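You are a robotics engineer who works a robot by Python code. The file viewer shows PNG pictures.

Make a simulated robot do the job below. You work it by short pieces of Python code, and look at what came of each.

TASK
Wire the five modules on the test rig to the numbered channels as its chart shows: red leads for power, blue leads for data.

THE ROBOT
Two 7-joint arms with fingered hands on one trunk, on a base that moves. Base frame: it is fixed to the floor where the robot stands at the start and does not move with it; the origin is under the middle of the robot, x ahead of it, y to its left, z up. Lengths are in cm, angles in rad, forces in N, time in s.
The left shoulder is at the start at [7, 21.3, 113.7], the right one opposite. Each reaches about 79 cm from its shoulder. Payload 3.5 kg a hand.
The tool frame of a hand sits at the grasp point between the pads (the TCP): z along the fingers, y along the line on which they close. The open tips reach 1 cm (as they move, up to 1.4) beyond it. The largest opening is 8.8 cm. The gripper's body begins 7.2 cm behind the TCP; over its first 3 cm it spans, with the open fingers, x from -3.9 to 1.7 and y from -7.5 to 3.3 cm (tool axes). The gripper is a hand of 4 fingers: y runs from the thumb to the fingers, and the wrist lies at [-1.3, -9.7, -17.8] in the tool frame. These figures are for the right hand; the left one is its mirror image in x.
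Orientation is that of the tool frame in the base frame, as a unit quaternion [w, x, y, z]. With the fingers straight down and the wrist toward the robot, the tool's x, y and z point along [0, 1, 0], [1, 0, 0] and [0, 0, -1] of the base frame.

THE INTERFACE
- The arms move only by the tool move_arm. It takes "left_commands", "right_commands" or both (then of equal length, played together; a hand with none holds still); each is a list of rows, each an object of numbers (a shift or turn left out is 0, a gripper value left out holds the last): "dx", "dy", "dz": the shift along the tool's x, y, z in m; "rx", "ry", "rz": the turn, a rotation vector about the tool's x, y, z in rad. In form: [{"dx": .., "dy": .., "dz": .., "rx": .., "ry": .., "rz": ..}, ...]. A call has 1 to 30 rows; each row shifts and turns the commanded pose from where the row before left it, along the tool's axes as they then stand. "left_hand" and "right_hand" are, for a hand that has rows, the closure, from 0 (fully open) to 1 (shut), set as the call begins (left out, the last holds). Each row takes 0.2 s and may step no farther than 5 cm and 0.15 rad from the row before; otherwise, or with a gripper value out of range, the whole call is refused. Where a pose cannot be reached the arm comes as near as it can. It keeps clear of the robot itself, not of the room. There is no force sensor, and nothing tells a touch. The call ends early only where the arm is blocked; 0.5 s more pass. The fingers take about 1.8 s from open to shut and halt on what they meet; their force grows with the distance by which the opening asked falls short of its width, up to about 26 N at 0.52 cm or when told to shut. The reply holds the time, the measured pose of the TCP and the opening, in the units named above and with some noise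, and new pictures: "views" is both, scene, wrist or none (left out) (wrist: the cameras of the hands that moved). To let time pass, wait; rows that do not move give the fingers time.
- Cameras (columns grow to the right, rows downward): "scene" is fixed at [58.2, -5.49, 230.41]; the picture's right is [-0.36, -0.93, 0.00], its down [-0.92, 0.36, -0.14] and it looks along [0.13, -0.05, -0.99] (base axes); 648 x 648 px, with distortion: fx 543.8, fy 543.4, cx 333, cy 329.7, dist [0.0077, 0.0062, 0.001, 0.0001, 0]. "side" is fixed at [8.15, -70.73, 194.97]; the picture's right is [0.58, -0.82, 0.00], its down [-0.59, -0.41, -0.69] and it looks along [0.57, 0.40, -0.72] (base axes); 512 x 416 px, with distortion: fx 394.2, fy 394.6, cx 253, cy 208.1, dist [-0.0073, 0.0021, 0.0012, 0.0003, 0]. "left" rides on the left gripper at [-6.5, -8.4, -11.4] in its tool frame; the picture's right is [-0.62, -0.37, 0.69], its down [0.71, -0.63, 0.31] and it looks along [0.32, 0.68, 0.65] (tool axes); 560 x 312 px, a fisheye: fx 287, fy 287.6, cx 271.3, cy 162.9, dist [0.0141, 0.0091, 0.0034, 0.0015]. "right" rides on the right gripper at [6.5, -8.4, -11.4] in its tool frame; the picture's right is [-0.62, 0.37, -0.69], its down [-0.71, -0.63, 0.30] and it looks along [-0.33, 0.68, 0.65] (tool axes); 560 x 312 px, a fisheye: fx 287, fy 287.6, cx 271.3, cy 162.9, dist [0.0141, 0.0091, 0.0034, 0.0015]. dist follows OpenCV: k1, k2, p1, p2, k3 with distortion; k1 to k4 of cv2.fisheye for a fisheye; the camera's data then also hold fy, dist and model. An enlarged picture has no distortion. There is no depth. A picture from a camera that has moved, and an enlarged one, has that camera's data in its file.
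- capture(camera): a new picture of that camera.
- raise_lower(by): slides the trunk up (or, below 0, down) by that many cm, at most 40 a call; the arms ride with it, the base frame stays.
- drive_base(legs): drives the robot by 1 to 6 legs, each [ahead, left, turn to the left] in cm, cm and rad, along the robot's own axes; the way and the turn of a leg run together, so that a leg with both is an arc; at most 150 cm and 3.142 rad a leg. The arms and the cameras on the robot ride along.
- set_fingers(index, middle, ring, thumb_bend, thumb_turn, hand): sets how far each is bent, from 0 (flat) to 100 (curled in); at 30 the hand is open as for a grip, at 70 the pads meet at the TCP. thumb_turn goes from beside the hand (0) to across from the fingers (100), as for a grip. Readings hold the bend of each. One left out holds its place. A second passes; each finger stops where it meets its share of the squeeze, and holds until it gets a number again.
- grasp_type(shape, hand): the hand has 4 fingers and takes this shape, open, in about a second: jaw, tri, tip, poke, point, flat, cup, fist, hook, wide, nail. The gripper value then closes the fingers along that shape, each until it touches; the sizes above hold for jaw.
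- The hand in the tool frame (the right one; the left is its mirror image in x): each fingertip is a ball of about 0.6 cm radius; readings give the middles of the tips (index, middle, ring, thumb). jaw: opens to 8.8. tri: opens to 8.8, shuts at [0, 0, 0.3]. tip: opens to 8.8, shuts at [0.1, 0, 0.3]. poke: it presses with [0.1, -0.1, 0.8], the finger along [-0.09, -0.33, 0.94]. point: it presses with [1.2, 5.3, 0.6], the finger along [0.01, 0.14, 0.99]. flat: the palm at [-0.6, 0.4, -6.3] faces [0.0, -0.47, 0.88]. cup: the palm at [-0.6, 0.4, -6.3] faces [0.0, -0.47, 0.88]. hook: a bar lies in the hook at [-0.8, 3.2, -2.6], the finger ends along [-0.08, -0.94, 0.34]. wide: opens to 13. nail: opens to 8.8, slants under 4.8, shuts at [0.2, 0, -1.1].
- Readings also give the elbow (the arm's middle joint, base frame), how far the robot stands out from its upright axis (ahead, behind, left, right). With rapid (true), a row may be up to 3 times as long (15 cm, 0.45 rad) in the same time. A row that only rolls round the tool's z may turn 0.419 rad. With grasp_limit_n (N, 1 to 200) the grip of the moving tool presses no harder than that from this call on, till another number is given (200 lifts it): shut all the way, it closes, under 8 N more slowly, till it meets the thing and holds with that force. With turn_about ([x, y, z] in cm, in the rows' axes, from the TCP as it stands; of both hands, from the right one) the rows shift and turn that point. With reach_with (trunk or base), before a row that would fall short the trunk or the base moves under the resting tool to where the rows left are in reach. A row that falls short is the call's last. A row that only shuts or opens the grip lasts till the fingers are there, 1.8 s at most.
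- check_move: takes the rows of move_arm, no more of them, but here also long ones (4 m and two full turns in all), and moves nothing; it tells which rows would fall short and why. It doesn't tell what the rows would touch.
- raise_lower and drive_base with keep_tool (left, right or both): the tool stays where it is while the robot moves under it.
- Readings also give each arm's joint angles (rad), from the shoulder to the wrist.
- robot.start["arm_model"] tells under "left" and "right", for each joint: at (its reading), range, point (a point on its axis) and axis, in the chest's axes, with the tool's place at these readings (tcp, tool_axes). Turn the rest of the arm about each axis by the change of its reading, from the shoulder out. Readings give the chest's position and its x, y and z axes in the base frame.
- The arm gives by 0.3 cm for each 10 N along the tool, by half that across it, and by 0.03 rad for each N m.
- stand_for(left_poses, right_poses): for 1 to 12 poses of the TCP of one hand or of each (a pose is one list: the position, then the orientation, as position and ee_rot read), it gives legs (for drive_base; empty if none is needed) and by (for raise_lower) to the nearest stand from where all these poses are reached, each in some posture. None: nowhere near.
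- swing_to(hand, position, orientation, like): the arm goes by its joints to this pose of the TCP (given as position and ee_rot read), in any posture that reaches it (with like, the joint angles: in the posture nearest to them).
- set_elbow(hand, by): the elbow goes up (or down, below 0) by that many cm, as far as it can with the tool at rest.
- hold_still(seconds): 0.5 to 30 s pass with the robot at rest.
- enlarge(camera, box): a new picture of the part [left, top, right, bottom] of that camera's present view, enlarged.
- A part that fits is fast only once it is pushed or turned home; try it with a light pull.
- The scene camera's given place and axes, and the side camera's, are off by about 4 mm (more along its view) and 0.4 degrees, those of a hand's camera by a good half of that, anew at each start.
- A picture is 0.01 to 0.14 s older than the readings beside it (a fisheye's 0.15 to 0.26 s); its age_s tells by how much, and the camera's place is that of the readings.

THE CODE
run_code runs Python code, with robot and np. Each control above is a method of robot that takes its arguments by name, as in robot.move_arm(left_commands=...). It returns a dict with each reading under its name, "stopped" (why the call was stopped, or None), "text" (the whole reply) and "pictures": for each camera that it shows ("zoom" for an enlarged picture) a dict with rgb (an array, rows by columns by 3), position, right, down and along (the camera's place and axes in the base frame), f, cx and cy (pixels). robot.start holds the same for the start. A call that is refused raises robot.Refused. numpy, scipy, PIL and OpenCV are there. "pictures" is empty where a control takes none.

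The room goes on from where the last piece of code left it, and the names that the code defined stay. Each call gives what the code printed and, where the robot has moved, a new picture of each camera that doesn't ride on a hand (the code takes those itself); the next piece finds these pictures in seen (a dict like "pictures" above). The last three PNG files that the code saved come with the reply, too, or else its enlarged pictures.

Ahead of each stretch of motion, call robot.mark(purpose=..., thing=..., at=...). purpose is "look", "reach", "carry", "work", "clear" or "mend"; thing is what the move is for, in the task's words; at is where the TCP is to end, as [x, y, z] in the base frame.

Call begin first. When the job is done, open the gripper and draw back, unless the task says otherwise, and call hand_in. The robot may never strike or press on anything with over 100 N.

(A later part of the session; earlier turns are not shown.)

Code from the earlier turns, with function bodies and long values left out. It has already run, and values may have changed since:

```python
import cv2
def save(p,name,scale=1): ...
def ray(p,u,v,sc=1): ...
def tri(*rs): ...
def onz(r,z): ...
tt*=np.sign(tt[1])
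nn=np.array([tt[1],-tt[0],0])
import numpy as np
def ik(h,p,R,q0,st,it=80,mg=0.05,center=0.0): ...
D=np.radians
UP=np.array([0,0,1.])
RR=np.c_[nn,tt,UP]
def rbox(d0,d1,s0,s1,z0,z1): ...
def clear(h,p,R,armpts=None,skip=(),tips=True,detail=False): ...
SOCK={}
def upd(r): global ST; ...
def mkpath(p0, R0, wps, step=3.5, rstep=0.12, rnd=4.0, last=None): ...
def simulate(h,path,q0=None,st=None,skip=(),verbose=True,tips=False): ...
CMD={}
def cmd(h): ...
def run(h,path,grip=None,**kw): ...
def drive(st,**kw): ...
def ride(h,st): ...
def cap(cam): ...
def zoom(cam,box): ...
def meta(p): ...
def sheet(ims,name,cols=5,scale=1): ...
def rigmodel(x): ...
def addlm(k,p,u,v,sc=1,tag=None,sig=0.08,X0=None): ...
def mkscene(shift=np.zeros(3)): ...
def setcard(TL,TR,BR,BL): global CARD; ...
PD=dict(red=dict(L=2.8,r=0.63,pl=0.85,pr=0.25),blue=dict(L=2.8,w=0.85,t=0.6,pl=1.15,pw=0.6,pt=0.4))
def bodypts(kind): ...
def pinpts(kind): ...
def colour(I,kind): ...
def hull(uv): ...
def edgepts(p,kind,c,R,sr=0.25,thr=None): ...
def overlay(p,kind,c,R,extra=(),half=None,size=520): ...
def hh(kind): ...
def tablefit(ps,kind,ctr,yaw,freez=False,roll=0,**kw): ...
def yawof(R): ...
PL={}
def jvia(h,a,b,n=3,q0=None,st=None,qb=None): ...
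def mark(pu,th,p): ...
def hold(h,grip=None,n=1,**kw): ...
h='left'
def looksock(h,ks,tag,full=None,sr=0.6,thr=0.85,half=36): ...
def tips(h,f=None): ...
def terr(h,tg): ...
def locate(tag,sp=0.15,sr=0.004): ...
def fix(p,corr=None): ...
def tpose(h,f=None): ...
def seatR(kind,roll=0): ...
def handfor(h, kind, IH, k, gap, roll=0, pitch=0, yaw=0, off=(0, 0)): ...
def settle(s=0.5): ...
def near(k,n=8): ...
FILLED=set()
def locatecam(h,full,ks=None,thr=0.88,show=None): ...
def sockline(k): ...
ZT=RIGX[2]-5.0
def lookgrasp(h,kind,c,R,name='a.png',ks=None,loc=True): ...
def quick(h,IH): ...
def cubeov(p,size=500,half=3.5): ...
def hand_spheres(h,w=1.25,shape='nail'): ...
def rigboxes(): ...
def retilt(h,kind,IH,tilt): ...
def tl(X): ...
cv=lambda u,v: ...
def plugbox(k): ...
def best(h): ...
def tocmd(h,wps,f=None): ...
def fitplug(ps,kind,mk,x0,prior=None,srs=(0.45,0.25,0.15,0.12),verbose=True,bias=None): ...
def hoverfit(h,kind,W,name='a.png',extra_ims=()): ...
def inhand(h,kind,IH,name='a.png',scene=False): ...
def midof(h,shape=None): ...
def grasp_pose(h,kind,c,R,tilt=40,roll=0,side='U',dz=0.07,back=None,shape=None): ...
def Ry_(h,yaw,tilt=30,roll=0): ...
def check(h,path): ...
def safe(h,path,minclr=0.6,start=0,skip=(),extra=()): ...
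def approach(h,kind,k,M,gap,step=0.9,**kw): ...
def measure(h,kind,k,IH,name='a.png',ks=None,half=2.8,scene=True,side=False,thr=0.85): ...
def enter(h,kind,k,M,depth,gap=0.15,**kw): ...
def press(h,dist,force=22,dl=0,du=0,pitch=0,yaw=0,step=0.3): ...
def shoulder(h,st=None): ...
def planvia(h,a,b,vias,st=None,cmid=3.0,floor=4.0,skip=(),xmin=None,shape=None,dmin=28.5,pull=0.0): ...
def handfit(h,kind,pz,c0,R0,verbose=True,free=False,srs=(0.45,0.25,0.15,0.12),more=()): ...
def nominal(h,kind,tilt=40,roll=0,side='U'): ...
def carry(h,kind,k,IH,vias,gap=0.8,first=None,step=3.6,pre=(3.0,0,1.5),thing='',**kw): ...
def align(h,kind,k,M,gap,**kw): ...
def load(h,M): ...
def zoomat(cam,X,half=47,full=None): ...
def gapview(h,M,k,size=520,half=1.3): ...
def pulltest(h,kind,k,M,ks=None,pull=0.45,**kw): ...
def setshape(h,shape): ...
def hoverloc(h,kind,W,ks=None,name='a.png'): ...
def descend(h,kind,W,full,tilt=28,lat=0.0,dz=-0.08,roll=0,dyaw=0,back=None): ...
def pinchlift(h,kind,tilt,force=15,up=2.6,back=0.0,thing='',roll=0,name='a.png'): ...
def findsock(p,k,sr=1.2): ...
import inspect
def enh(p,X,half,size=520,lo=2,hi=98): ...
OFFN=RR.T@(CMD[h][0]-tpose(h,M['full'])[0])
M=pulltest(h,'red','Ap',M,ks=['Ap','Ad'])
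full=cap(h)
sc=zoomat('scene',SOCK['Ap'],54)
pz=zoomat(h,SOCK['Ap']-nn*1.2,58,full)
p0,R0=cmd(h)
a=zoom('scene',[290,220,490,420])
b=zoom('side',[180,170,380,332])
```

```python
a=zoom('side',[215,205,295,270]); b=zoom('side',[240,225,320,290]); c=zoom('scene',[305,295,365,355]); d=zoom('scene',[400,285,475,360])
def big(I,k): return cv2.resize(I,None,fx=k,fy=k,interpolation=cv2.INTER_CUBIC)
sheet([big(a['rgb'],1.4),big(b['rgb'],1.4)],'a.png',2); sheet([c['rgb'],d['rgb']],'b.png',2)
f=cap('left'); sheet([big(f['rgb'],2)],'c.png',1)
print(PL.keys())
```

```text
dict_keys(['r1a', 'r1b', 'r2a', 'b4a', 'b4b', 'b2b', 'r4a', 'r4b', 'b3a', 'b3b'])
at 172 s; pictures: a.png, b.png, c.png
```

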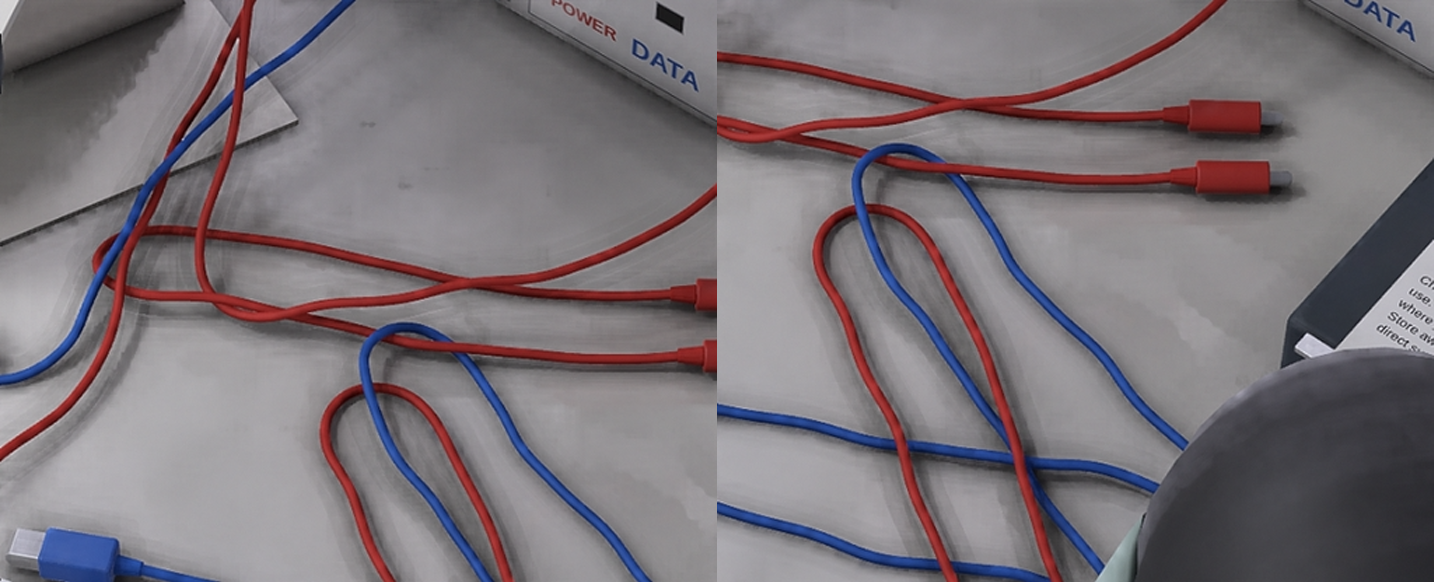

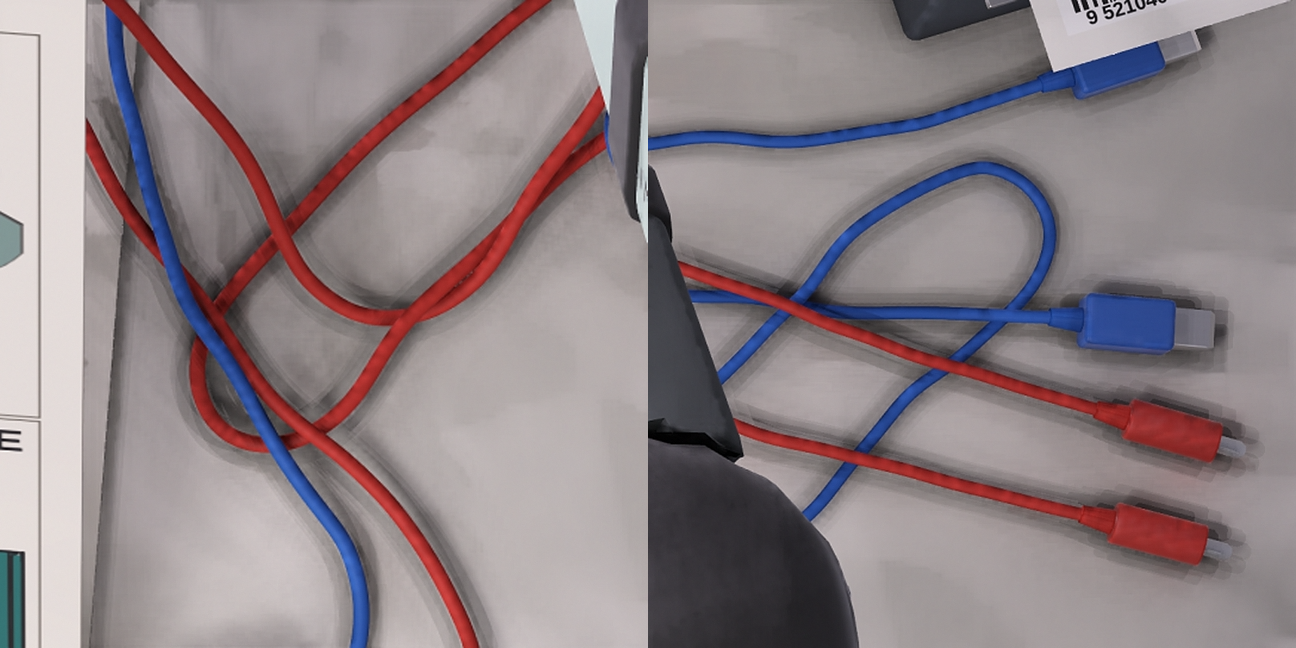

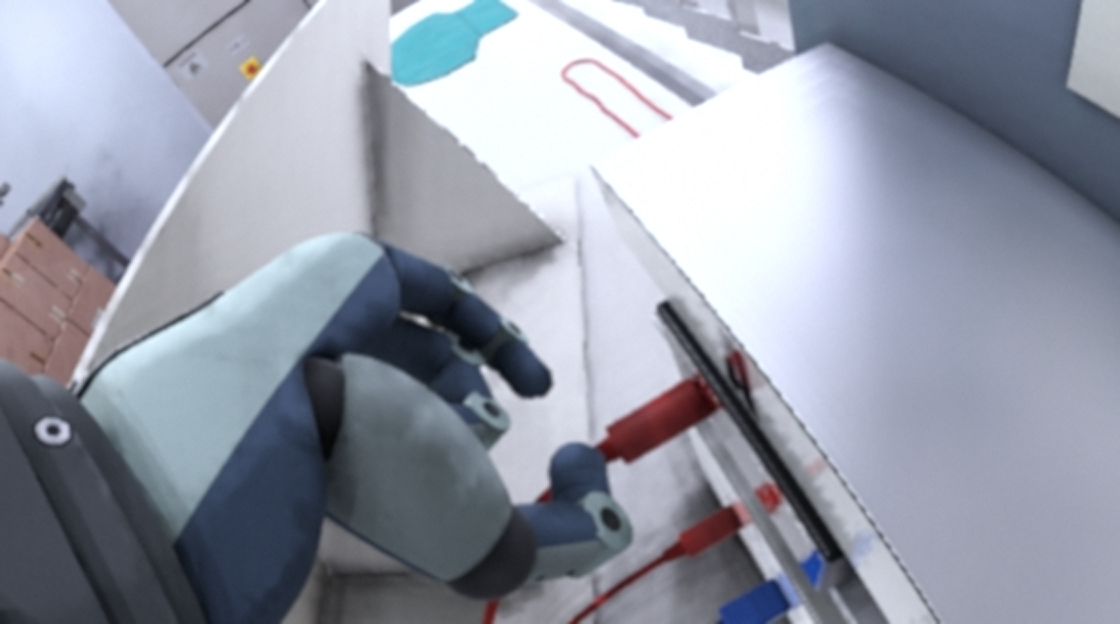

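```python
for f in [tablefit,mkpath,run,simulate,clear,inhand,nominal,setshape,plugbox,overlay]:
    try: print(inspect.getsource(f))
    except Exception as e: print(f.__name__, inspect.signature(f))
ps=[zoomat('scene',[87,-32,ZT+0.6],54),zoomat('side',[87,-32,ZT+0.6],43)]
sheet([enh(ps[0],np.array([87,-32,ZT+0.6]),5,lo=0,hi=100)[0],enh(ps[1],np.array([87,-32,ZT+0.6]),5,lo=0,hi=100)[0]],'a.png',2)
print(onz(fix(cap('scene')),(290+333/3.24,220+153/3.24),ZT+0.65),onz(fix(cap('scene')),(290+307/3.24,220+130/3.24),ZT+0.65))
```

```text
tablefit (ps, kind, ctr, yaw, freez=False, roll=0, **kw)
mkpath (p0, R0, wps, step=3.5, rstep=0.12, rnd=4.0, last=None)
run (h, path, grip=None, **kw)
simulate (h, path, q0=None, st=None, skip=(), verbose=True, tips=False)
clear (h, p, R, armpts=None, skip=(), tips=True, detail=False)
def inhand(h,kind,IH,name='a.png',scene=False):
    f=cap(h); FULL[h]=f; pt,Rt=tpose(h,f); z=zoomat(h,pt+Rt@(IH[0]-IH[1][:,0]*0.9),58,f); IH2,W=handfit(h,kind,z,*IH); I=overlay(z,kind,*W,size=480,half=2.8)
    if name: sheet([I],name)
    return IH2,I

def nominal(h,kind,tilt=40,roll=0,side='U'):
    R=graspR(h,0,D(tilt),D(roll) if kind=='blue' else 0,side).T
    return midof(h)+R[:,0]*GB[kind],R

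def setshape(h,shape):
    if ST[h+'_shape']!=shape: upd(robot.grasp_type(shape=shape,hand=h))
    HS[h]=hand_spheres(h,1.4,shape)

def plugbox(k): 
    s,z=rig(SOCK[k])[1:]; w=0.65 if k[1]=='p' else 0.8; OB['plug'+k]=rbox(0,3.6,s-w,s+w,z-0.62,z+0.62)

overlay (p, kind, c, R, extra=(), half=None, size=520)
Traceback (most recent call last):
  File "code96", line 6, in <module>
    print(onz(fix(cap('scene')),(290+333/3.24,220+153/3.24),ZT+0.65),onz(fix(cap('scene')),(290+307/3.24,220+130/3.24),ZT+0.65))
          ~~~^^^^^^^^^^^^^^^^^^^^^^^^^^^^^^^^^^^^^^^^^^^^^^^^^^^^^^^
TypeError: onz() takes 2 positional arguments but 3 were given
at 172 s; pictures: a.png
```

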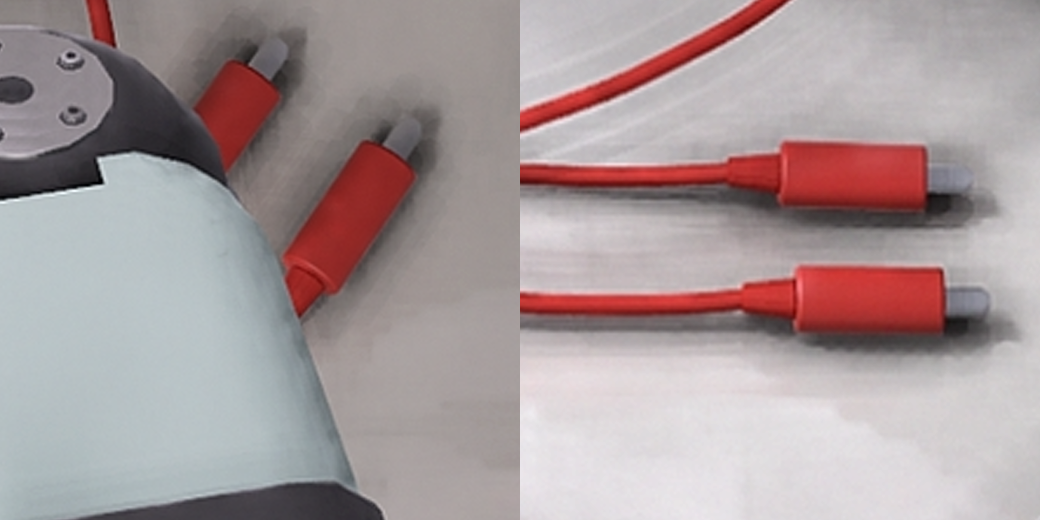

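```python
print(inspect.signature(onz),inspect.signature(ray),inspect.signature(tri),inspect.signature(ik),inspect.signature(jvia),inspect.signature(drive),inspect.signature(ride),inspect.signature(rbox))
def at(p,uv,z=ZT+0.62): return onz(ray(fix(p),*uv),z)
try: print(at(cap('scene'),(290+333/3.24,220+153/3.24)))
except Exception as e:
    print(e)
    def at(p,uv,z=ZT+0.62): return onz(ray(fix(p),uv),z)
SC=cap('scene'); c1=at(SC,(290+333/3.24,220+153/3.24)); c2=at(SC,(290+307/3.24,220+130/3.24)); print(c1,c2)
PL['r2n']=tablefit(ps,'red',c1,D(-54)); PL['r2f']=tablefit(ps[::-1],'red',c2,D(-56))
for k in('r2n','r2f'): print(PL[k][0],np.degrees(yawof(PL[k][1])))
sheet([overlay(p,'red',*PL['r2n'],size=400,half=3) for p in ps],'a.png',2)
```

```text
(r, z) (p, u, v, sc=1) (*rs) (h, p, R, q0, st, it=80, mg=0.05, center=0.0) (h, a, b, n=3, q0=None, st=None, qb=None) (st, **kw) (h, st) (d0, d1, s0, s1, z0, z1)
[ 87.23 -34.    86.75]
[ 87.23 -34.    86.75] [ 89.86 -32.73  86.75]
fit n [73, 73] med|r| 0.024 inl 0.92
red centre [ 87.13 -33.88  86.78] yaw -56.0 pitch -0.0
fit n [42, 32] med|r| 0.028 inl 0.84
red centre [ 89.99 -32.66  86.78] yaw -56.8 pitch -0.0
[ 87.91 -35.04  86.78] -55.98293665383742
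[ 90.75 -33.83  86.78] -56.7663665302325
at 172 s; pictures: a.png
```

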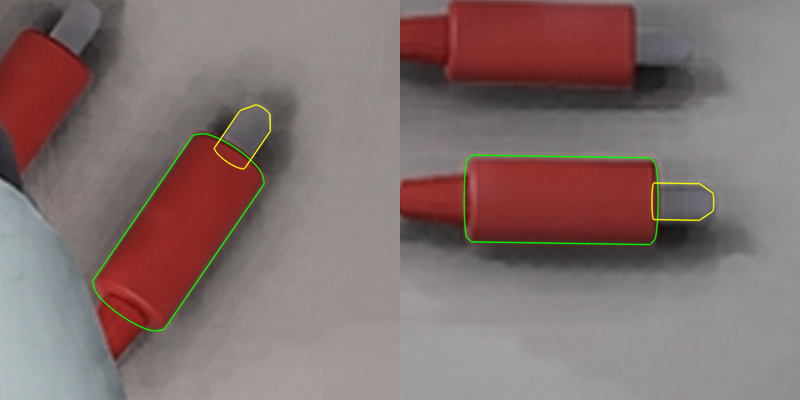

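```python
h='left'; W=PL['r2n']; g,G=grasp_pose(h,'red',*W,tilt=28,dz=-0.1); print(clear(h,g,G,detail=True,tips=False))
a=best(h); hov=(g+UP*2.6,G)
V=planvia(h,a,hov,[(a[0]-nn*3-tt*9+UP*0.5,Ry_(h,-15,26,0)),(g+UP*8+tt*3,Ry_(h,-48,28,0))])
path=mkpath(*cmd(h),tocmd(h,V+[hov]),step=3.6,rstep=0.12,rnd=3)
safe(h,path,minclr=0.3,start=1,extra=tocmd(h,[(g,G)]))
mark('reach','red lead, first plug',g); run(h,path,grip=0.79); settle()
W,full=hoverfit(h,'red',W)
```

```text
{'table': 0.2, 'printer': 5.3, 'plug3p': 3.9}
plan: len 40 min clr-need -0.0 wrist dist 39.8..47.2
[array([ 91.39, -13.01, 101.55]), array([ 88.19, -29.26,  91.12])]
left 10 rows; worst clr (2.12, 'card', 0) min margin 0.44 max err 0.00 q [2.06 0.16 0.66 1.79 0.88 0.44 0.99] elbow [ 66.12 -16.31 125.43]
every row is in reach
left t=174.6 at [ 86.75 -33.59  88.22] err [ 0.09 -0.2   0.12] rot err deg [ 0.4  -0.14 -0.23] open 1.95
fit n [57] med|r| 0.002 inl 1.00
camera shift [ 0.1  -0.09 -0.01] prior [-0.03  0.01  0.01] dyaw 0.1 tips in plug frame [array([-2.  ,  1.55,  2.35]), array([-1.98, -1.68,  2.45])]
at 175 s; pictures: scene, side, a.png
```

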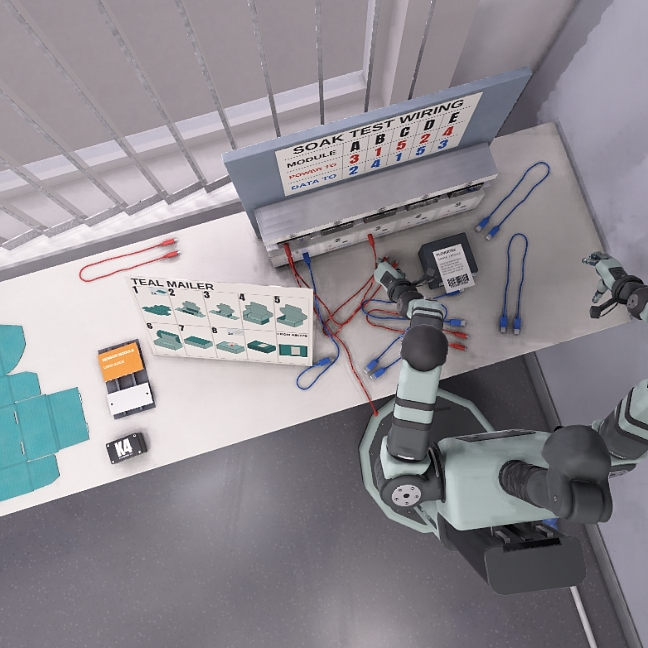

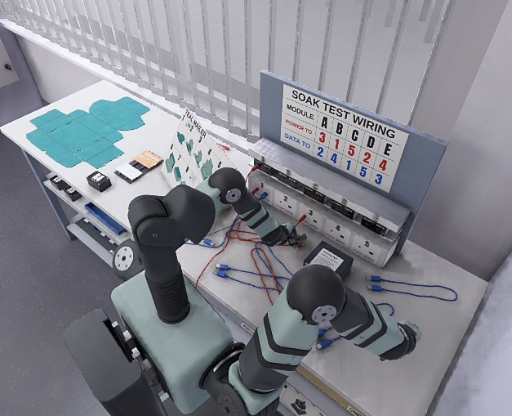

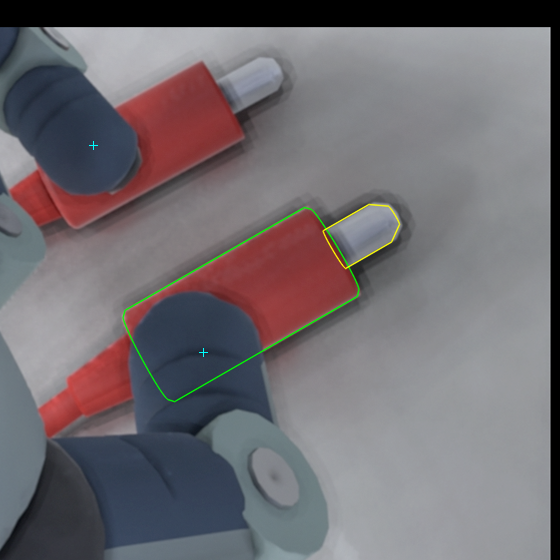

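```python
g,G=descend(h,'red',W,full,tilt=28,lat=-0.1,dz=-0.1)
IH=pinchlift(h,'red',28,force=15,up=2.8,back=0.0,thing='red lead, first plug')
```

```text
clr {'table': 0.2, 'printer': 5.3, 'label': 6.0, 'plug3p': 4.0}
left t=176.6 at [ 86.88 -33.21  86.32] err [0.29 0.12 0.82] rot err deg [ 0.77 -1.49  0.01] open 1.98
open 0.98 tips [-0.26, 0.85, -1.13] [-0.17, -1.26, -1.15] None
left t=179.8 at [ 86.79 -33.42  88.35] err [ 0.2  -0.09  0.05] rot err deg [ 0.35 -0.32 -0.08] open 0.81
fit n [55] med|r| 0.002 inl 0.98
in hand: pinch at [-2.19  0.03 -0.04] tilt 27.8 yaw -3.0 roll 0.0 bias -0.010
at 180 s; pictures: scene, side, a.png
```

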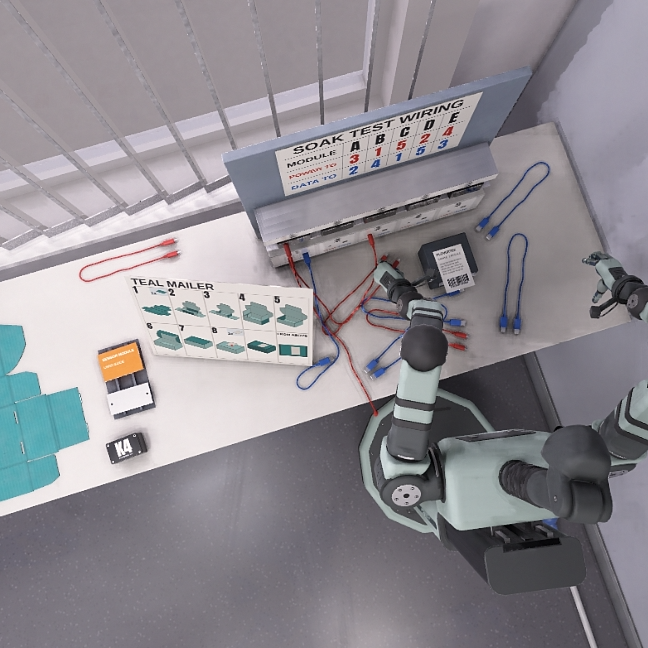

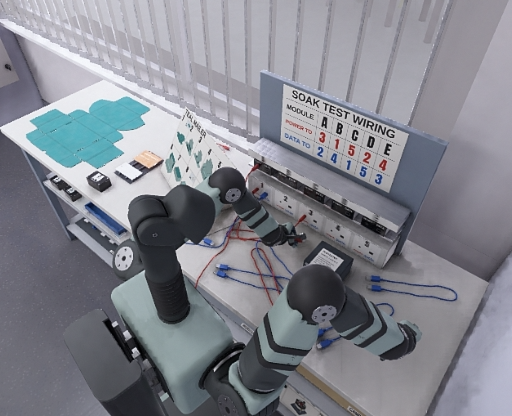

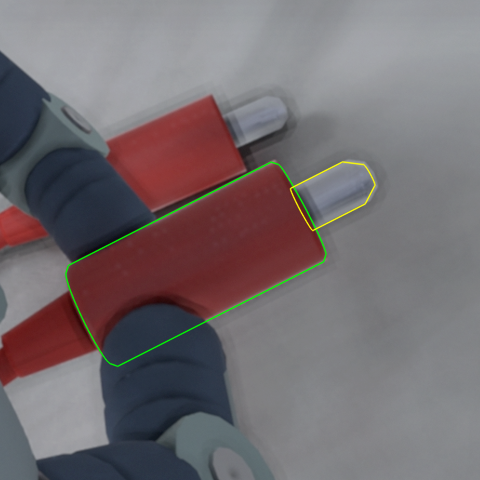

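```python
carry(h,'red','2p',IH,[(np.array([86.5,-28.5,94.0]),Ry_(h,-32,28,0))],gap=0.9,pre=(2.5,0,1.2),thing='red lead to channel 2 power',pitch=-3,yaw=-1)
M=measure(h,'red','2p',IH,ks=['2p','2d','1d','1p'][:2])
```

```text
seated clr {'table': 4.2, 'rig': 1.6, 'rigtop': 1.2, 'mod1': 2.1, 'mod2': 0.7, 'plug1d': 1.8}
plan: len 24 min clr-need 1.4 wrist dist 40.2..45.5
[array([ 88.58, -27.92,  89.63])]
left 10 rows; worst clr (2.18, 'plug1d', 9) min margin 0.34 max err 0.00 q [ 1.99 -0.06  0.3   1.31  1.06 -0.21  1.6 ] elbow [ 65.62 -22.17 123.32]
every row is in reach
left t=182.7 at [ 94.24 -19.24  90.04] err [ 0.21 -0.04  0.23] rot err deg [ 0.07 -0.19 -0.05] open 0.78
sockets used ['2p', '2d'] 50 shift [ 0.05 -0.1   0.  ]
wrist tip vs 2p : depth -0.83 left 0.12 up 0.18 | yaw 1.2 pitch 5.5 roll -0.4 | face gap 1.71
fit n [59, 48] med|r| 0.004 inl 1.00
in hand: pinch at [-2.22  0.02  0.03] tilt 25.5 yaw -0.9 roll 0.1 bias -0.009
both  tip vs 2p : depth -0.83 left 0.12 up 0.18 | yaw 1.2 pitch 5.5 roll -0.4 | face gap 1.71
at 184 s; pictures: scene, side, a.png
```

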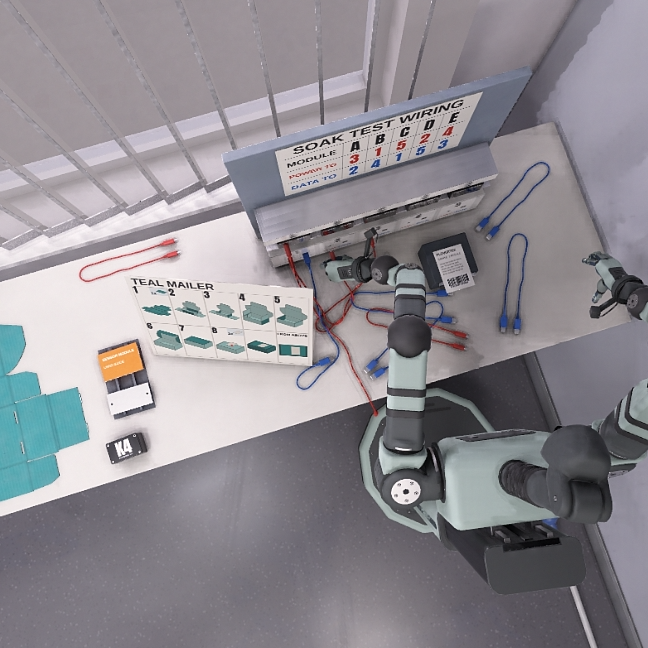

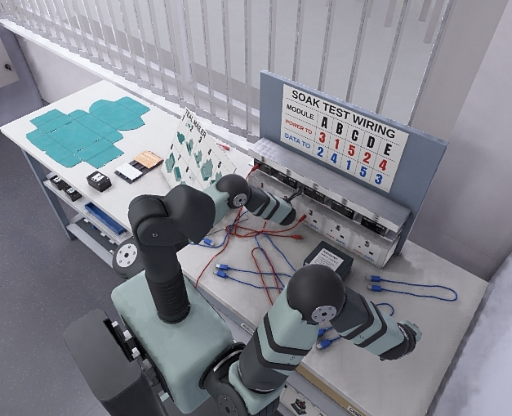

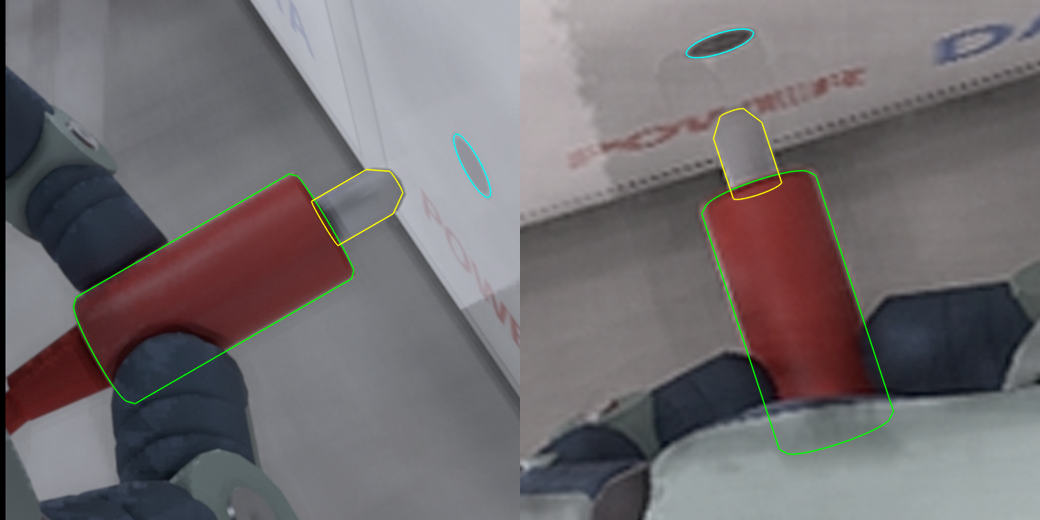

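```python
for pit in (-5.5,-4.5,-3.5):
    print(pit, clear(h,*handfor(h,'red',M['IHb'],'2p',-PD['red']['pl'],pitch=pit,yaw=-1.5),detail=True))
align(h,'red','2p',M,0.2,pitch=-4.8,yaw=-1.0)
M=measure(h,'red','2p',M['IHb'],ks=['2p','2d'])
```

```text
-5.5 {'table': 4.1, 'rig': 1.8, 'rigtop': 1.6, 'mod1': 2.4, 'mod2': 1.2, 'plug1p': 6.0, 'plug1d': 1.8}
-4.5 {'table': 4.2, 'rig': 1.8, 'rigtop': 1.4, 'mod1': 2.2, 'mod2': 0.9, 'plug1d': 1.8}
-3.5 {'table': 4.2, 'rig': 1.8, 'rigtop': 1.2, 'mod1': 2.1, 'mod2': 0.7, 'plug1d': 1.8}
seated clr {'table': 4.1, 'rig': 1.8, 'rigtop': 1.4, 'mod1': 2.2, 'mod2': 0.9, 'plug1d': 1.8}
left t=184.9 at [ 94.86 -19.33  89.77] err [ 0.21 -0.07  0.1 ] rot err deg [ 0.22 -0.31 -0.05] open 0.73
sockets used ['2p', '2d'] 51 shift [-0.   -0.09  0.08]
wrist tip vs 2p : depth -0.22 left 0.04 up -0.01 | yaw -0.6 pitch 4.7 roll 0.0 | face gap 1.10
fit n [58, 48] med|r| 0.006 inl 0.98
in hand: pinch at [-2.22  0.04  0.06] tilt 25.4 yaw -0.4 roll 0.1 bias -0.008
both  tip vs 2p : depth -0.23 left 0.04 up -0.02 | yaw -0.6 pitch 4.8 roll 0.0 | face gap 1.11
at 186 s; pictures: scene, side, a.png
```

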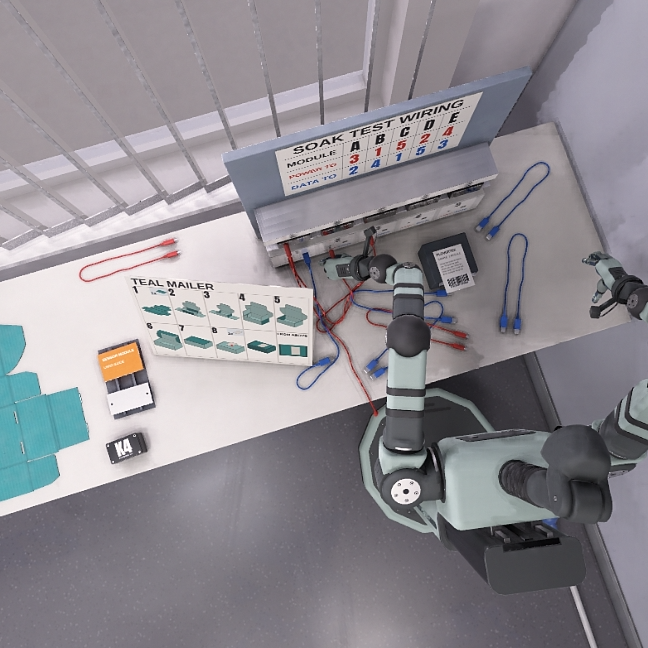

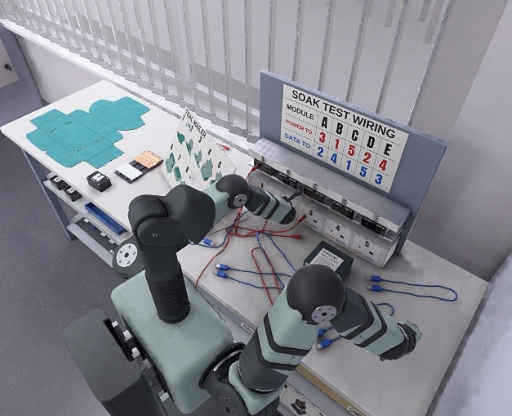

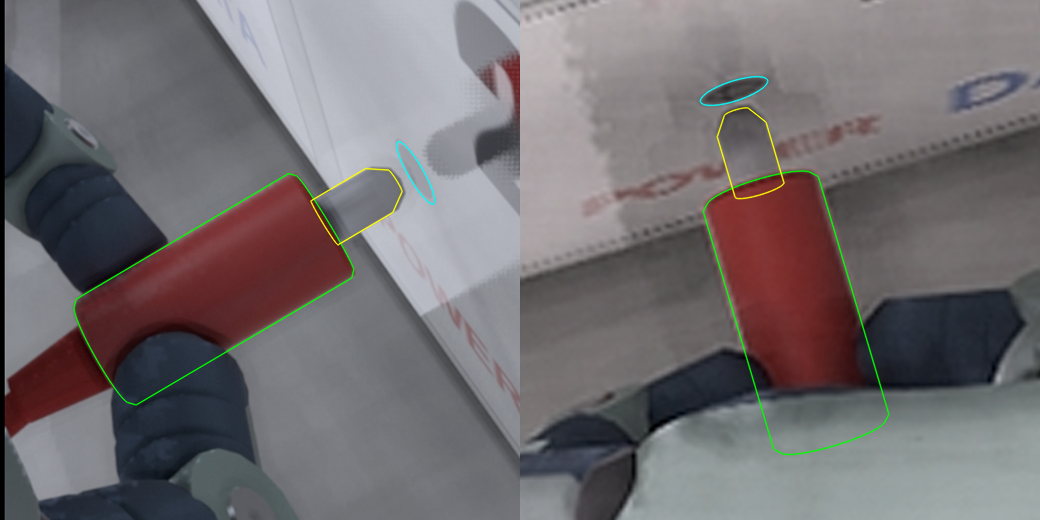

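```python
def pushin(h,kind,k,M,depth=0.42,dl=0.0,du=0.0,**kw):
    global OFFN
    OFFN=RR.T@(CMD[h][0]-tpose(h,M['full'])[0]); e=M['eb']; p0,R0=cmd(h); a=p0-tt*e[1]-UP*e[2]+nn*max(0,-e[0]-0.12)
    mark('work','plug into '+k,p0+nn*(PD[kind]['pl']-e[0]))
    run(h,mkpath(p0,R0,[(a,R0)],step=0.3)+mkpath(a,R0,[(a+nn*(min(0.12,-e[0])+depth)+tt*dl+UP*du,R0)],step=0.3)); settle()
    M=measure(h,kind,k,M['IHb'],**kw); load(h,M); return M
M=pushin(h,'red','2p',M,0.42,dl=-0.05,du=0.04,ks=['2p','2d'])
```

```text
left t=186.7 at [ 95.3  -19.21  89.73] err [0.01 0.2  0.01] rot err deg [ 0.31 -0.2   0.08] open 0.72
sockets used ['2d'] 52 shift [0.03 0.17 0.06]
wrist tip vs 2p : depth 0.26 left 0.06 up -0.05 | yaw -3.3 pitch 4.3 roll 0.3 | face gap 0.61
fit n [58, 45] med|r| 0.010 inl 0.96
in hand: pinch at [-2.05  0.19 -0.17] tilt 27.4 yaw -1.8 roll 0.0 bias -0.012
both  tip vs 2p : depth 0.22 left -0.02 up 0.09 | yaw -1.9 pitch 2.8 roll 0.2 | face gap 0.66
load [ 0.15 -0.42 -0.02]
at 188 s; pictures: scene, side, a.png
```

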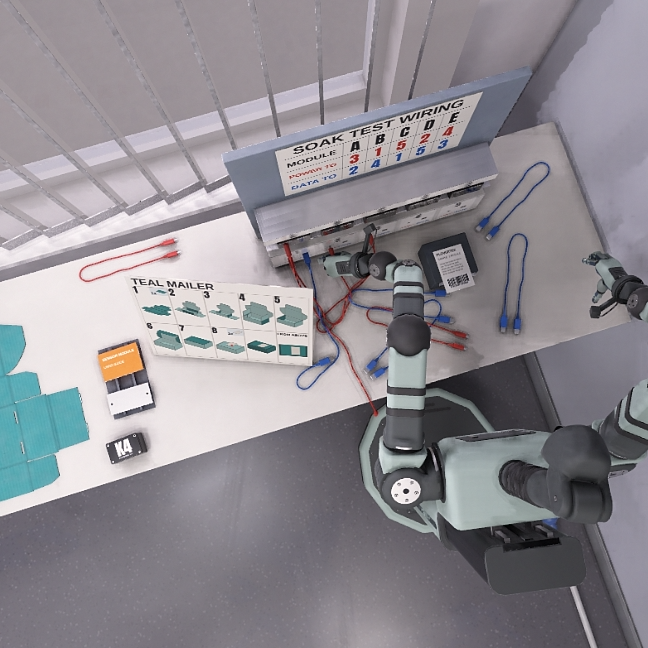

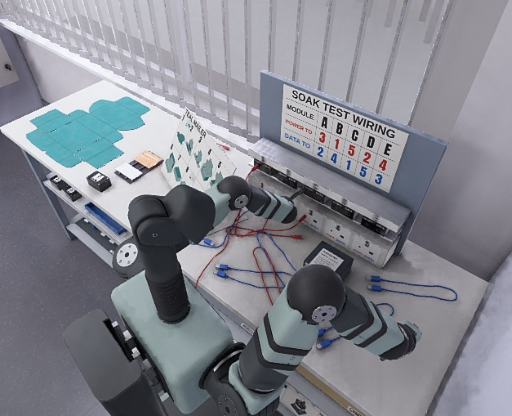

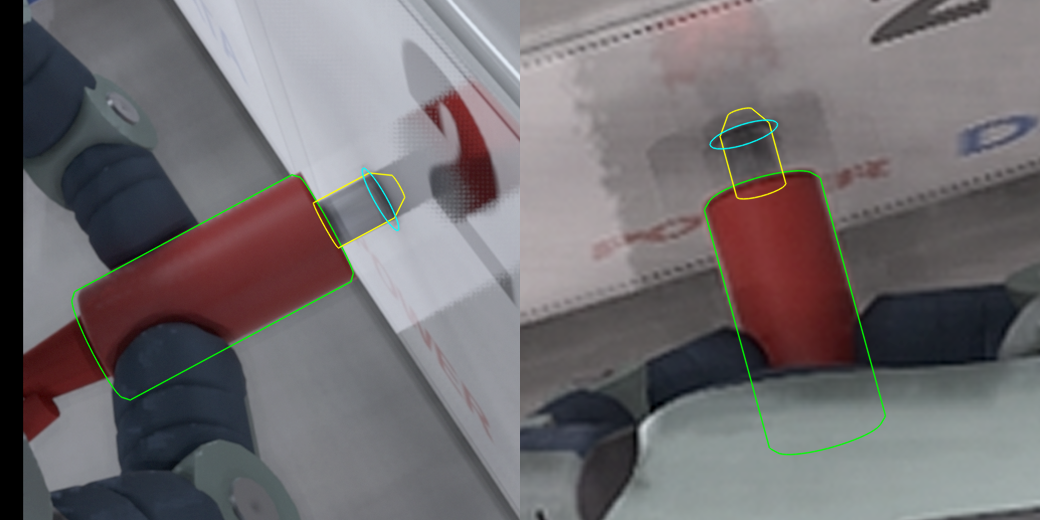

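```python
press(h,0.64+0.55,dl=-0.25,du=0.05,force=22)
M=measure(h,'red','2p',M['IHb'],ks=['2d'],name=None); load(h,M)
sheet([overlay(M['pz'],'red',*M['Wb'],size=520,half=2.8),enh(M['scene'],SOCK['2p'],1.8)[0],gapview(h,M,'2p')],'a.png',3)
```

```text
left t=189.9 at [ 96.19 -19.52  89.9 ] err [-0.27  0.23  0.13] rot err deg [0.32 0.02 0.08] open 0.71
sockets used ['2d'] 53 shift [-0.02 -0.01 -0.01]
wrist tip vs 2p : depth 0.78 left -0.02 up 0.09 | yaw 0.8 pitch 4.3 roll 0.1 | face gap 0.10
fit n [58, 41] med|r| 0.005 inl 0.98
in hand: pinch at [-1.8  -0.05  0.08] tilt 25.3 yaw 0.2 roll 0.0 bias -0.008
both  tip vs 2p : depth 0.78 left 0.01 up 0.04 | yaw 0.3 pitch 4.8 roll 0.2 | face gap 0.09
load [ 0.42 -0.16  0.  ]
at 190 s; pictures: scene, side, a.png
```

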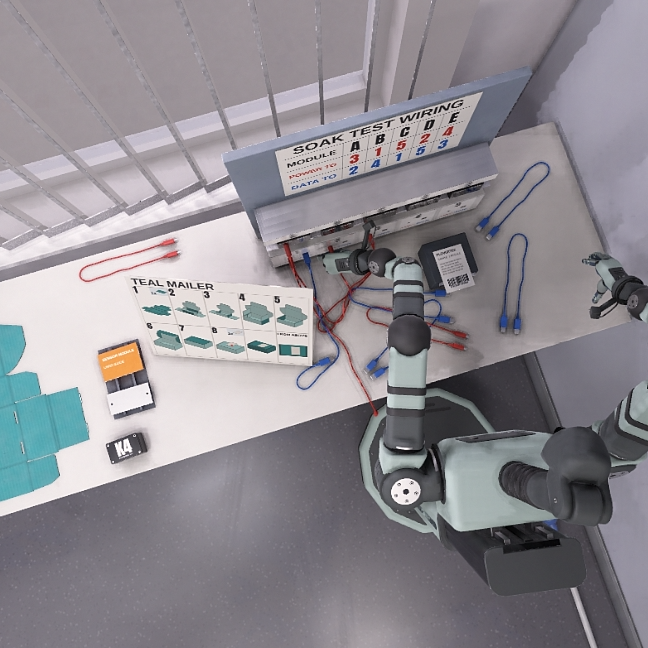

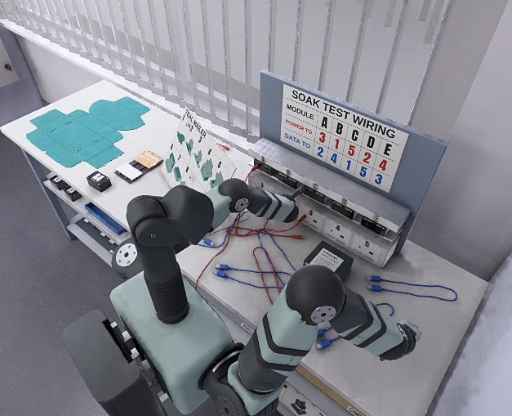

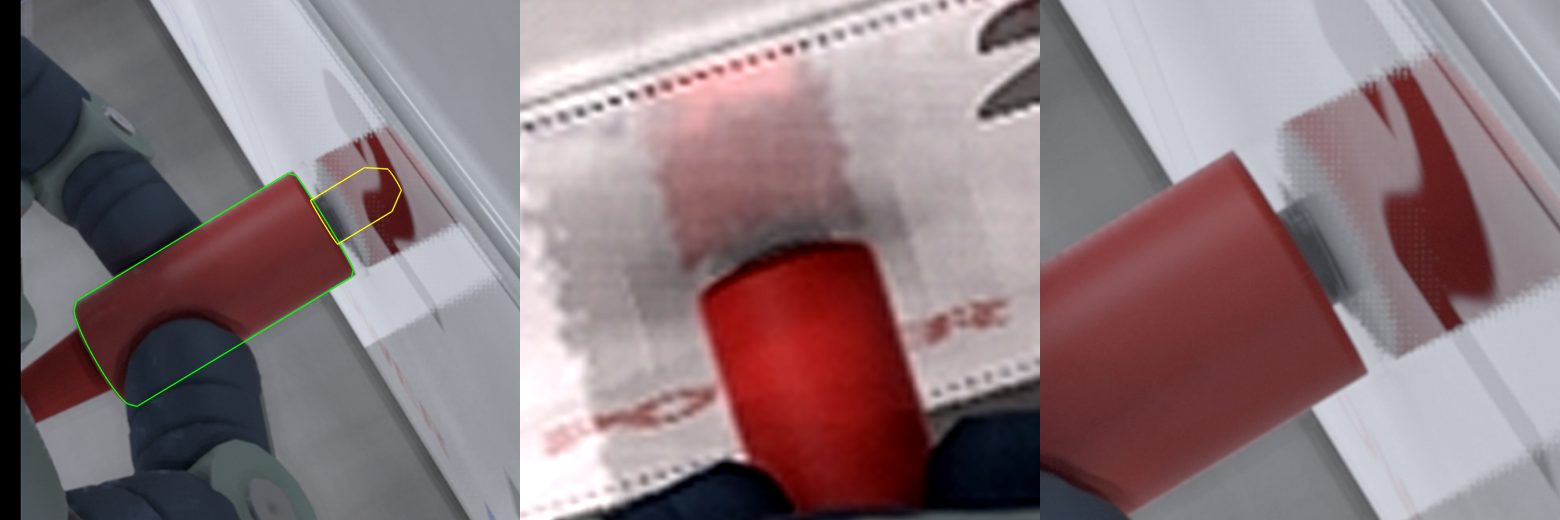

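```python
print(clear(h,*tpose(h,M['full']),detail=True))
press(h,0.18,du=0.25,force=24)
M=measure(h,'red','2p',M['IHb'],ks=['2d'],name=None); load(h,M)
sheet([overlay(M['pz'],'red',*M['Wb'],size=520,half=2.8),enh(M['scene'],SOCK['2p'],1.8)[0],gapview(h,M,'2p')],'a.png',3)
```

```text
{'table': 4.3, 'rig': 1.4, 'rigtop': 1.0, 'mod1': 2.2, 'mod2': 0.5, 'plug1d': 2.0}
left t=191.3 at [ 96.36 -19.59  90.15] err [-0.28  0.17  0.13] rot err deg [0.18 0.05 0.17] open 0.71
sockets used ['2d'] 54 shift [0.02 0.03 0.01]
wrist tip vs 2p : depth 0.90 left -0.07 up 0.11 | yaw -0.3 pitch 3.5 roll 0.2 | face gap -0.02
fit n [58, 40] med|r| 0.005 inl 1.00
in hand: pinch at [-1.83 -0.02  0.02] tilt 27.0 yaw 0.2 roll 0.0 bias -0.009
both  tip vs 2p : depth 0.90 left -0.01 up 0.03 | yaw 0.2 pitch 2.9 roll 0.1 | face gap -0.02
load [ 0.51 -0.17  0.23]
at 192 s; pictures: scene, side, a.png
```

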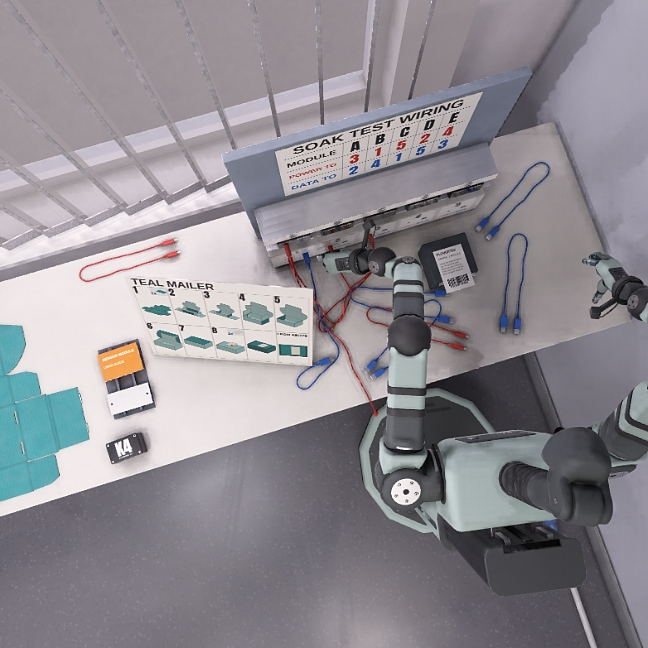

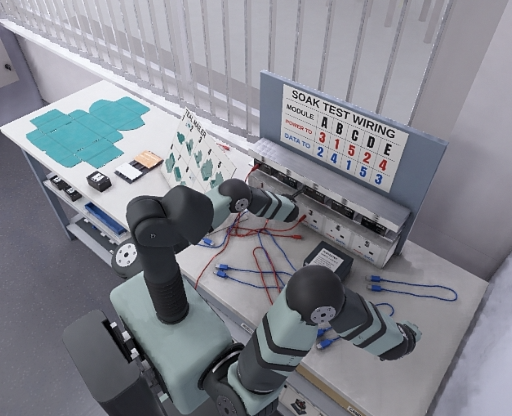

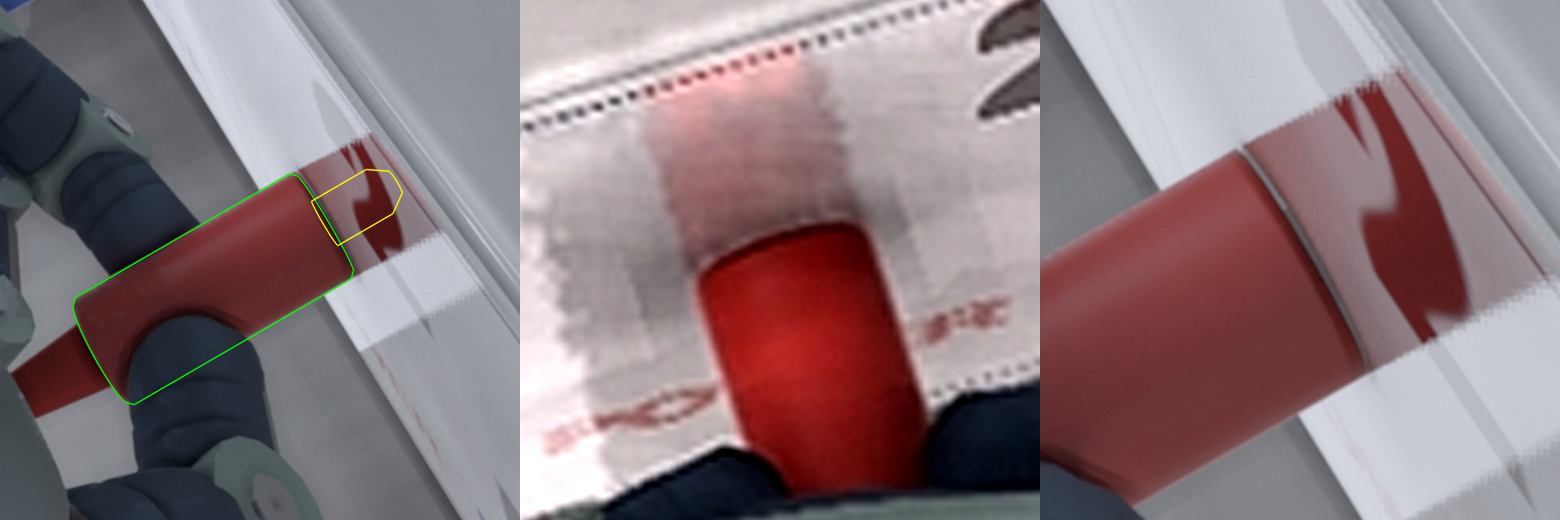

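```python
def pulltest(h,kind,k,M,pull=0.7):
    l=RR.T@(CMD[h][0]-tpose(h,M['full'])[0])-OFFN; l=np.clip(l*np.array([1,0.8,0.4]),-0.9,0.9)
    pc,Rc_=cmd(h); a=pc-RR@l; mark('work','light pull on the plug in '+k,a-nn*pull); s0=zoomat('scene',SOCK[k],54); z0=zoomat(h,SOCK[k]-nn*1.2,58,cap(h))
    run(h,[(a,Rc_),(a,Rc_),(a,Rc_),(a-nn*pull*0.35,Rc_),(a-nn*pull*0.7,Rc_),(a-nn*pull,Rc_)],grip=1.0,grasp_limit_n=3); settle()
    full=cap(h); print('hand moved',RR.T@(tpose(h,full)[0]-tpose(h,M['full'])[0]))
    sc=zoomat('scene',SOCK[k],54); pz=zoomat(h,SOCK[k]-nn*1.2,58,full)
    sheet([enh(z0,SOCK[k]-nn*1.0,2.4,400,lo=0,hi=100)[0],enh(pz,SOCK[k]-nn*1.0,2.4,400,lo=0,hi=100)[0],enh(s0,SOCK[k],1.8,400)[0],enh(sc,SOCK[k],1.8,400)[0]],'a.png',4)
pulltest(h,'red','2p',M)
```

```text
left t=193.5 at [ 95.84 -19.5   90.11] err [0.4  0.03 0.18] rot err deg [ 0.11 -0.42 -0.08] open 0.72
hand moved [-0.57 -0.    0.16]
at 194 s; pictures: scene, side, a.png
```

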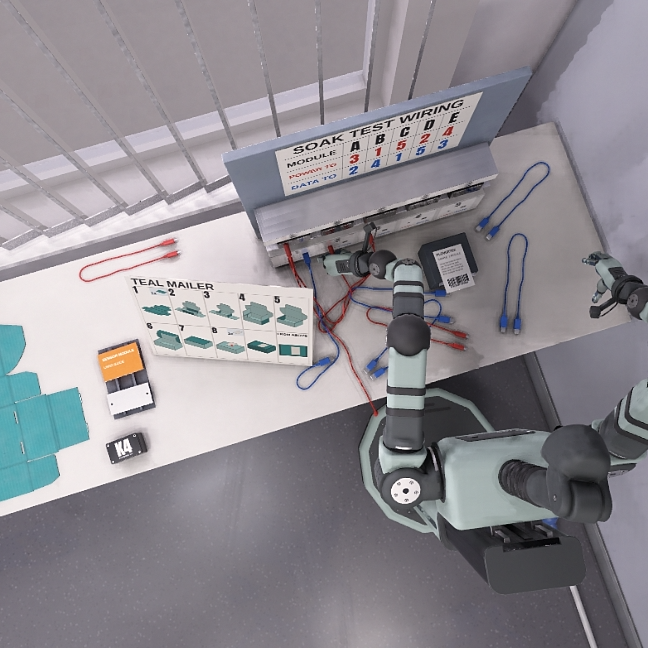

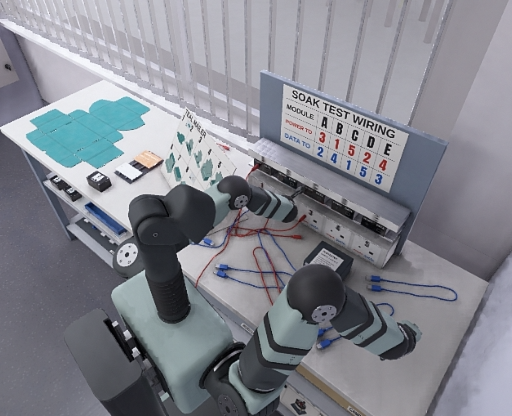

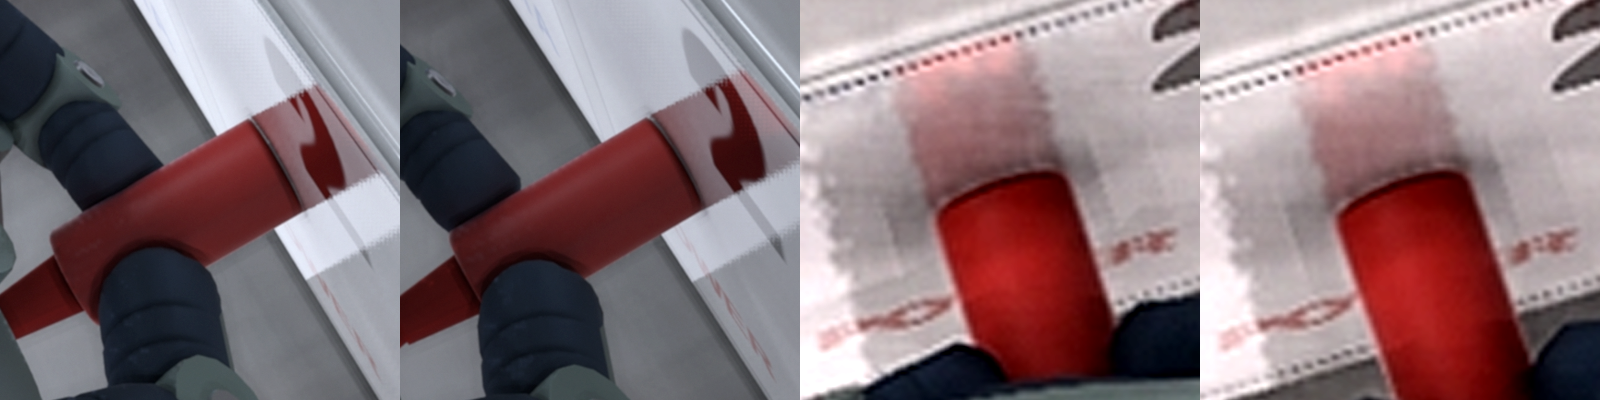

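```python
def letgo(h,k,thing,up=2.6,back=1.5):
    FILLED.add(k); plugbox(k); p0,R0=cmd(h); mark('clear',thing,p0+UP*up-nn*back)
    hold(h,0.79 if ST[h+'_shape']=='nail' else 0.755,grasp_limit_n=5)
    run(h,[(p0+UP*up*0.45-nn*back*0.45,R0),(p0+UP*up-nn*back,R0)]); settle()
letgo(h,'2p','red lead in channel 2 power',up=2.6,back=2.0)
def bench(name='a.png',sb=(290,220,490,420),db=(190,180,350,310)):
    a=zoom('scene',list(sb)); b=zoom('side',list(db)); sheet([big(a['rgb'],1.25),big(b['rgb'],1.5)],name,2); return a,b
za,zb=bench()
```

```text
open 1.88 tips [-0.17, 1.46, -1.05] [-0.18, -1.59, -1.14] None
left t=196.4 at [ 93.69 -19.26  92.7 ] err [0.25 0.11 0.17] rot err deg [ 0.22 -0.45 -0.06] open 1.88
at 197 s; pictures: scene, side, a.png
```

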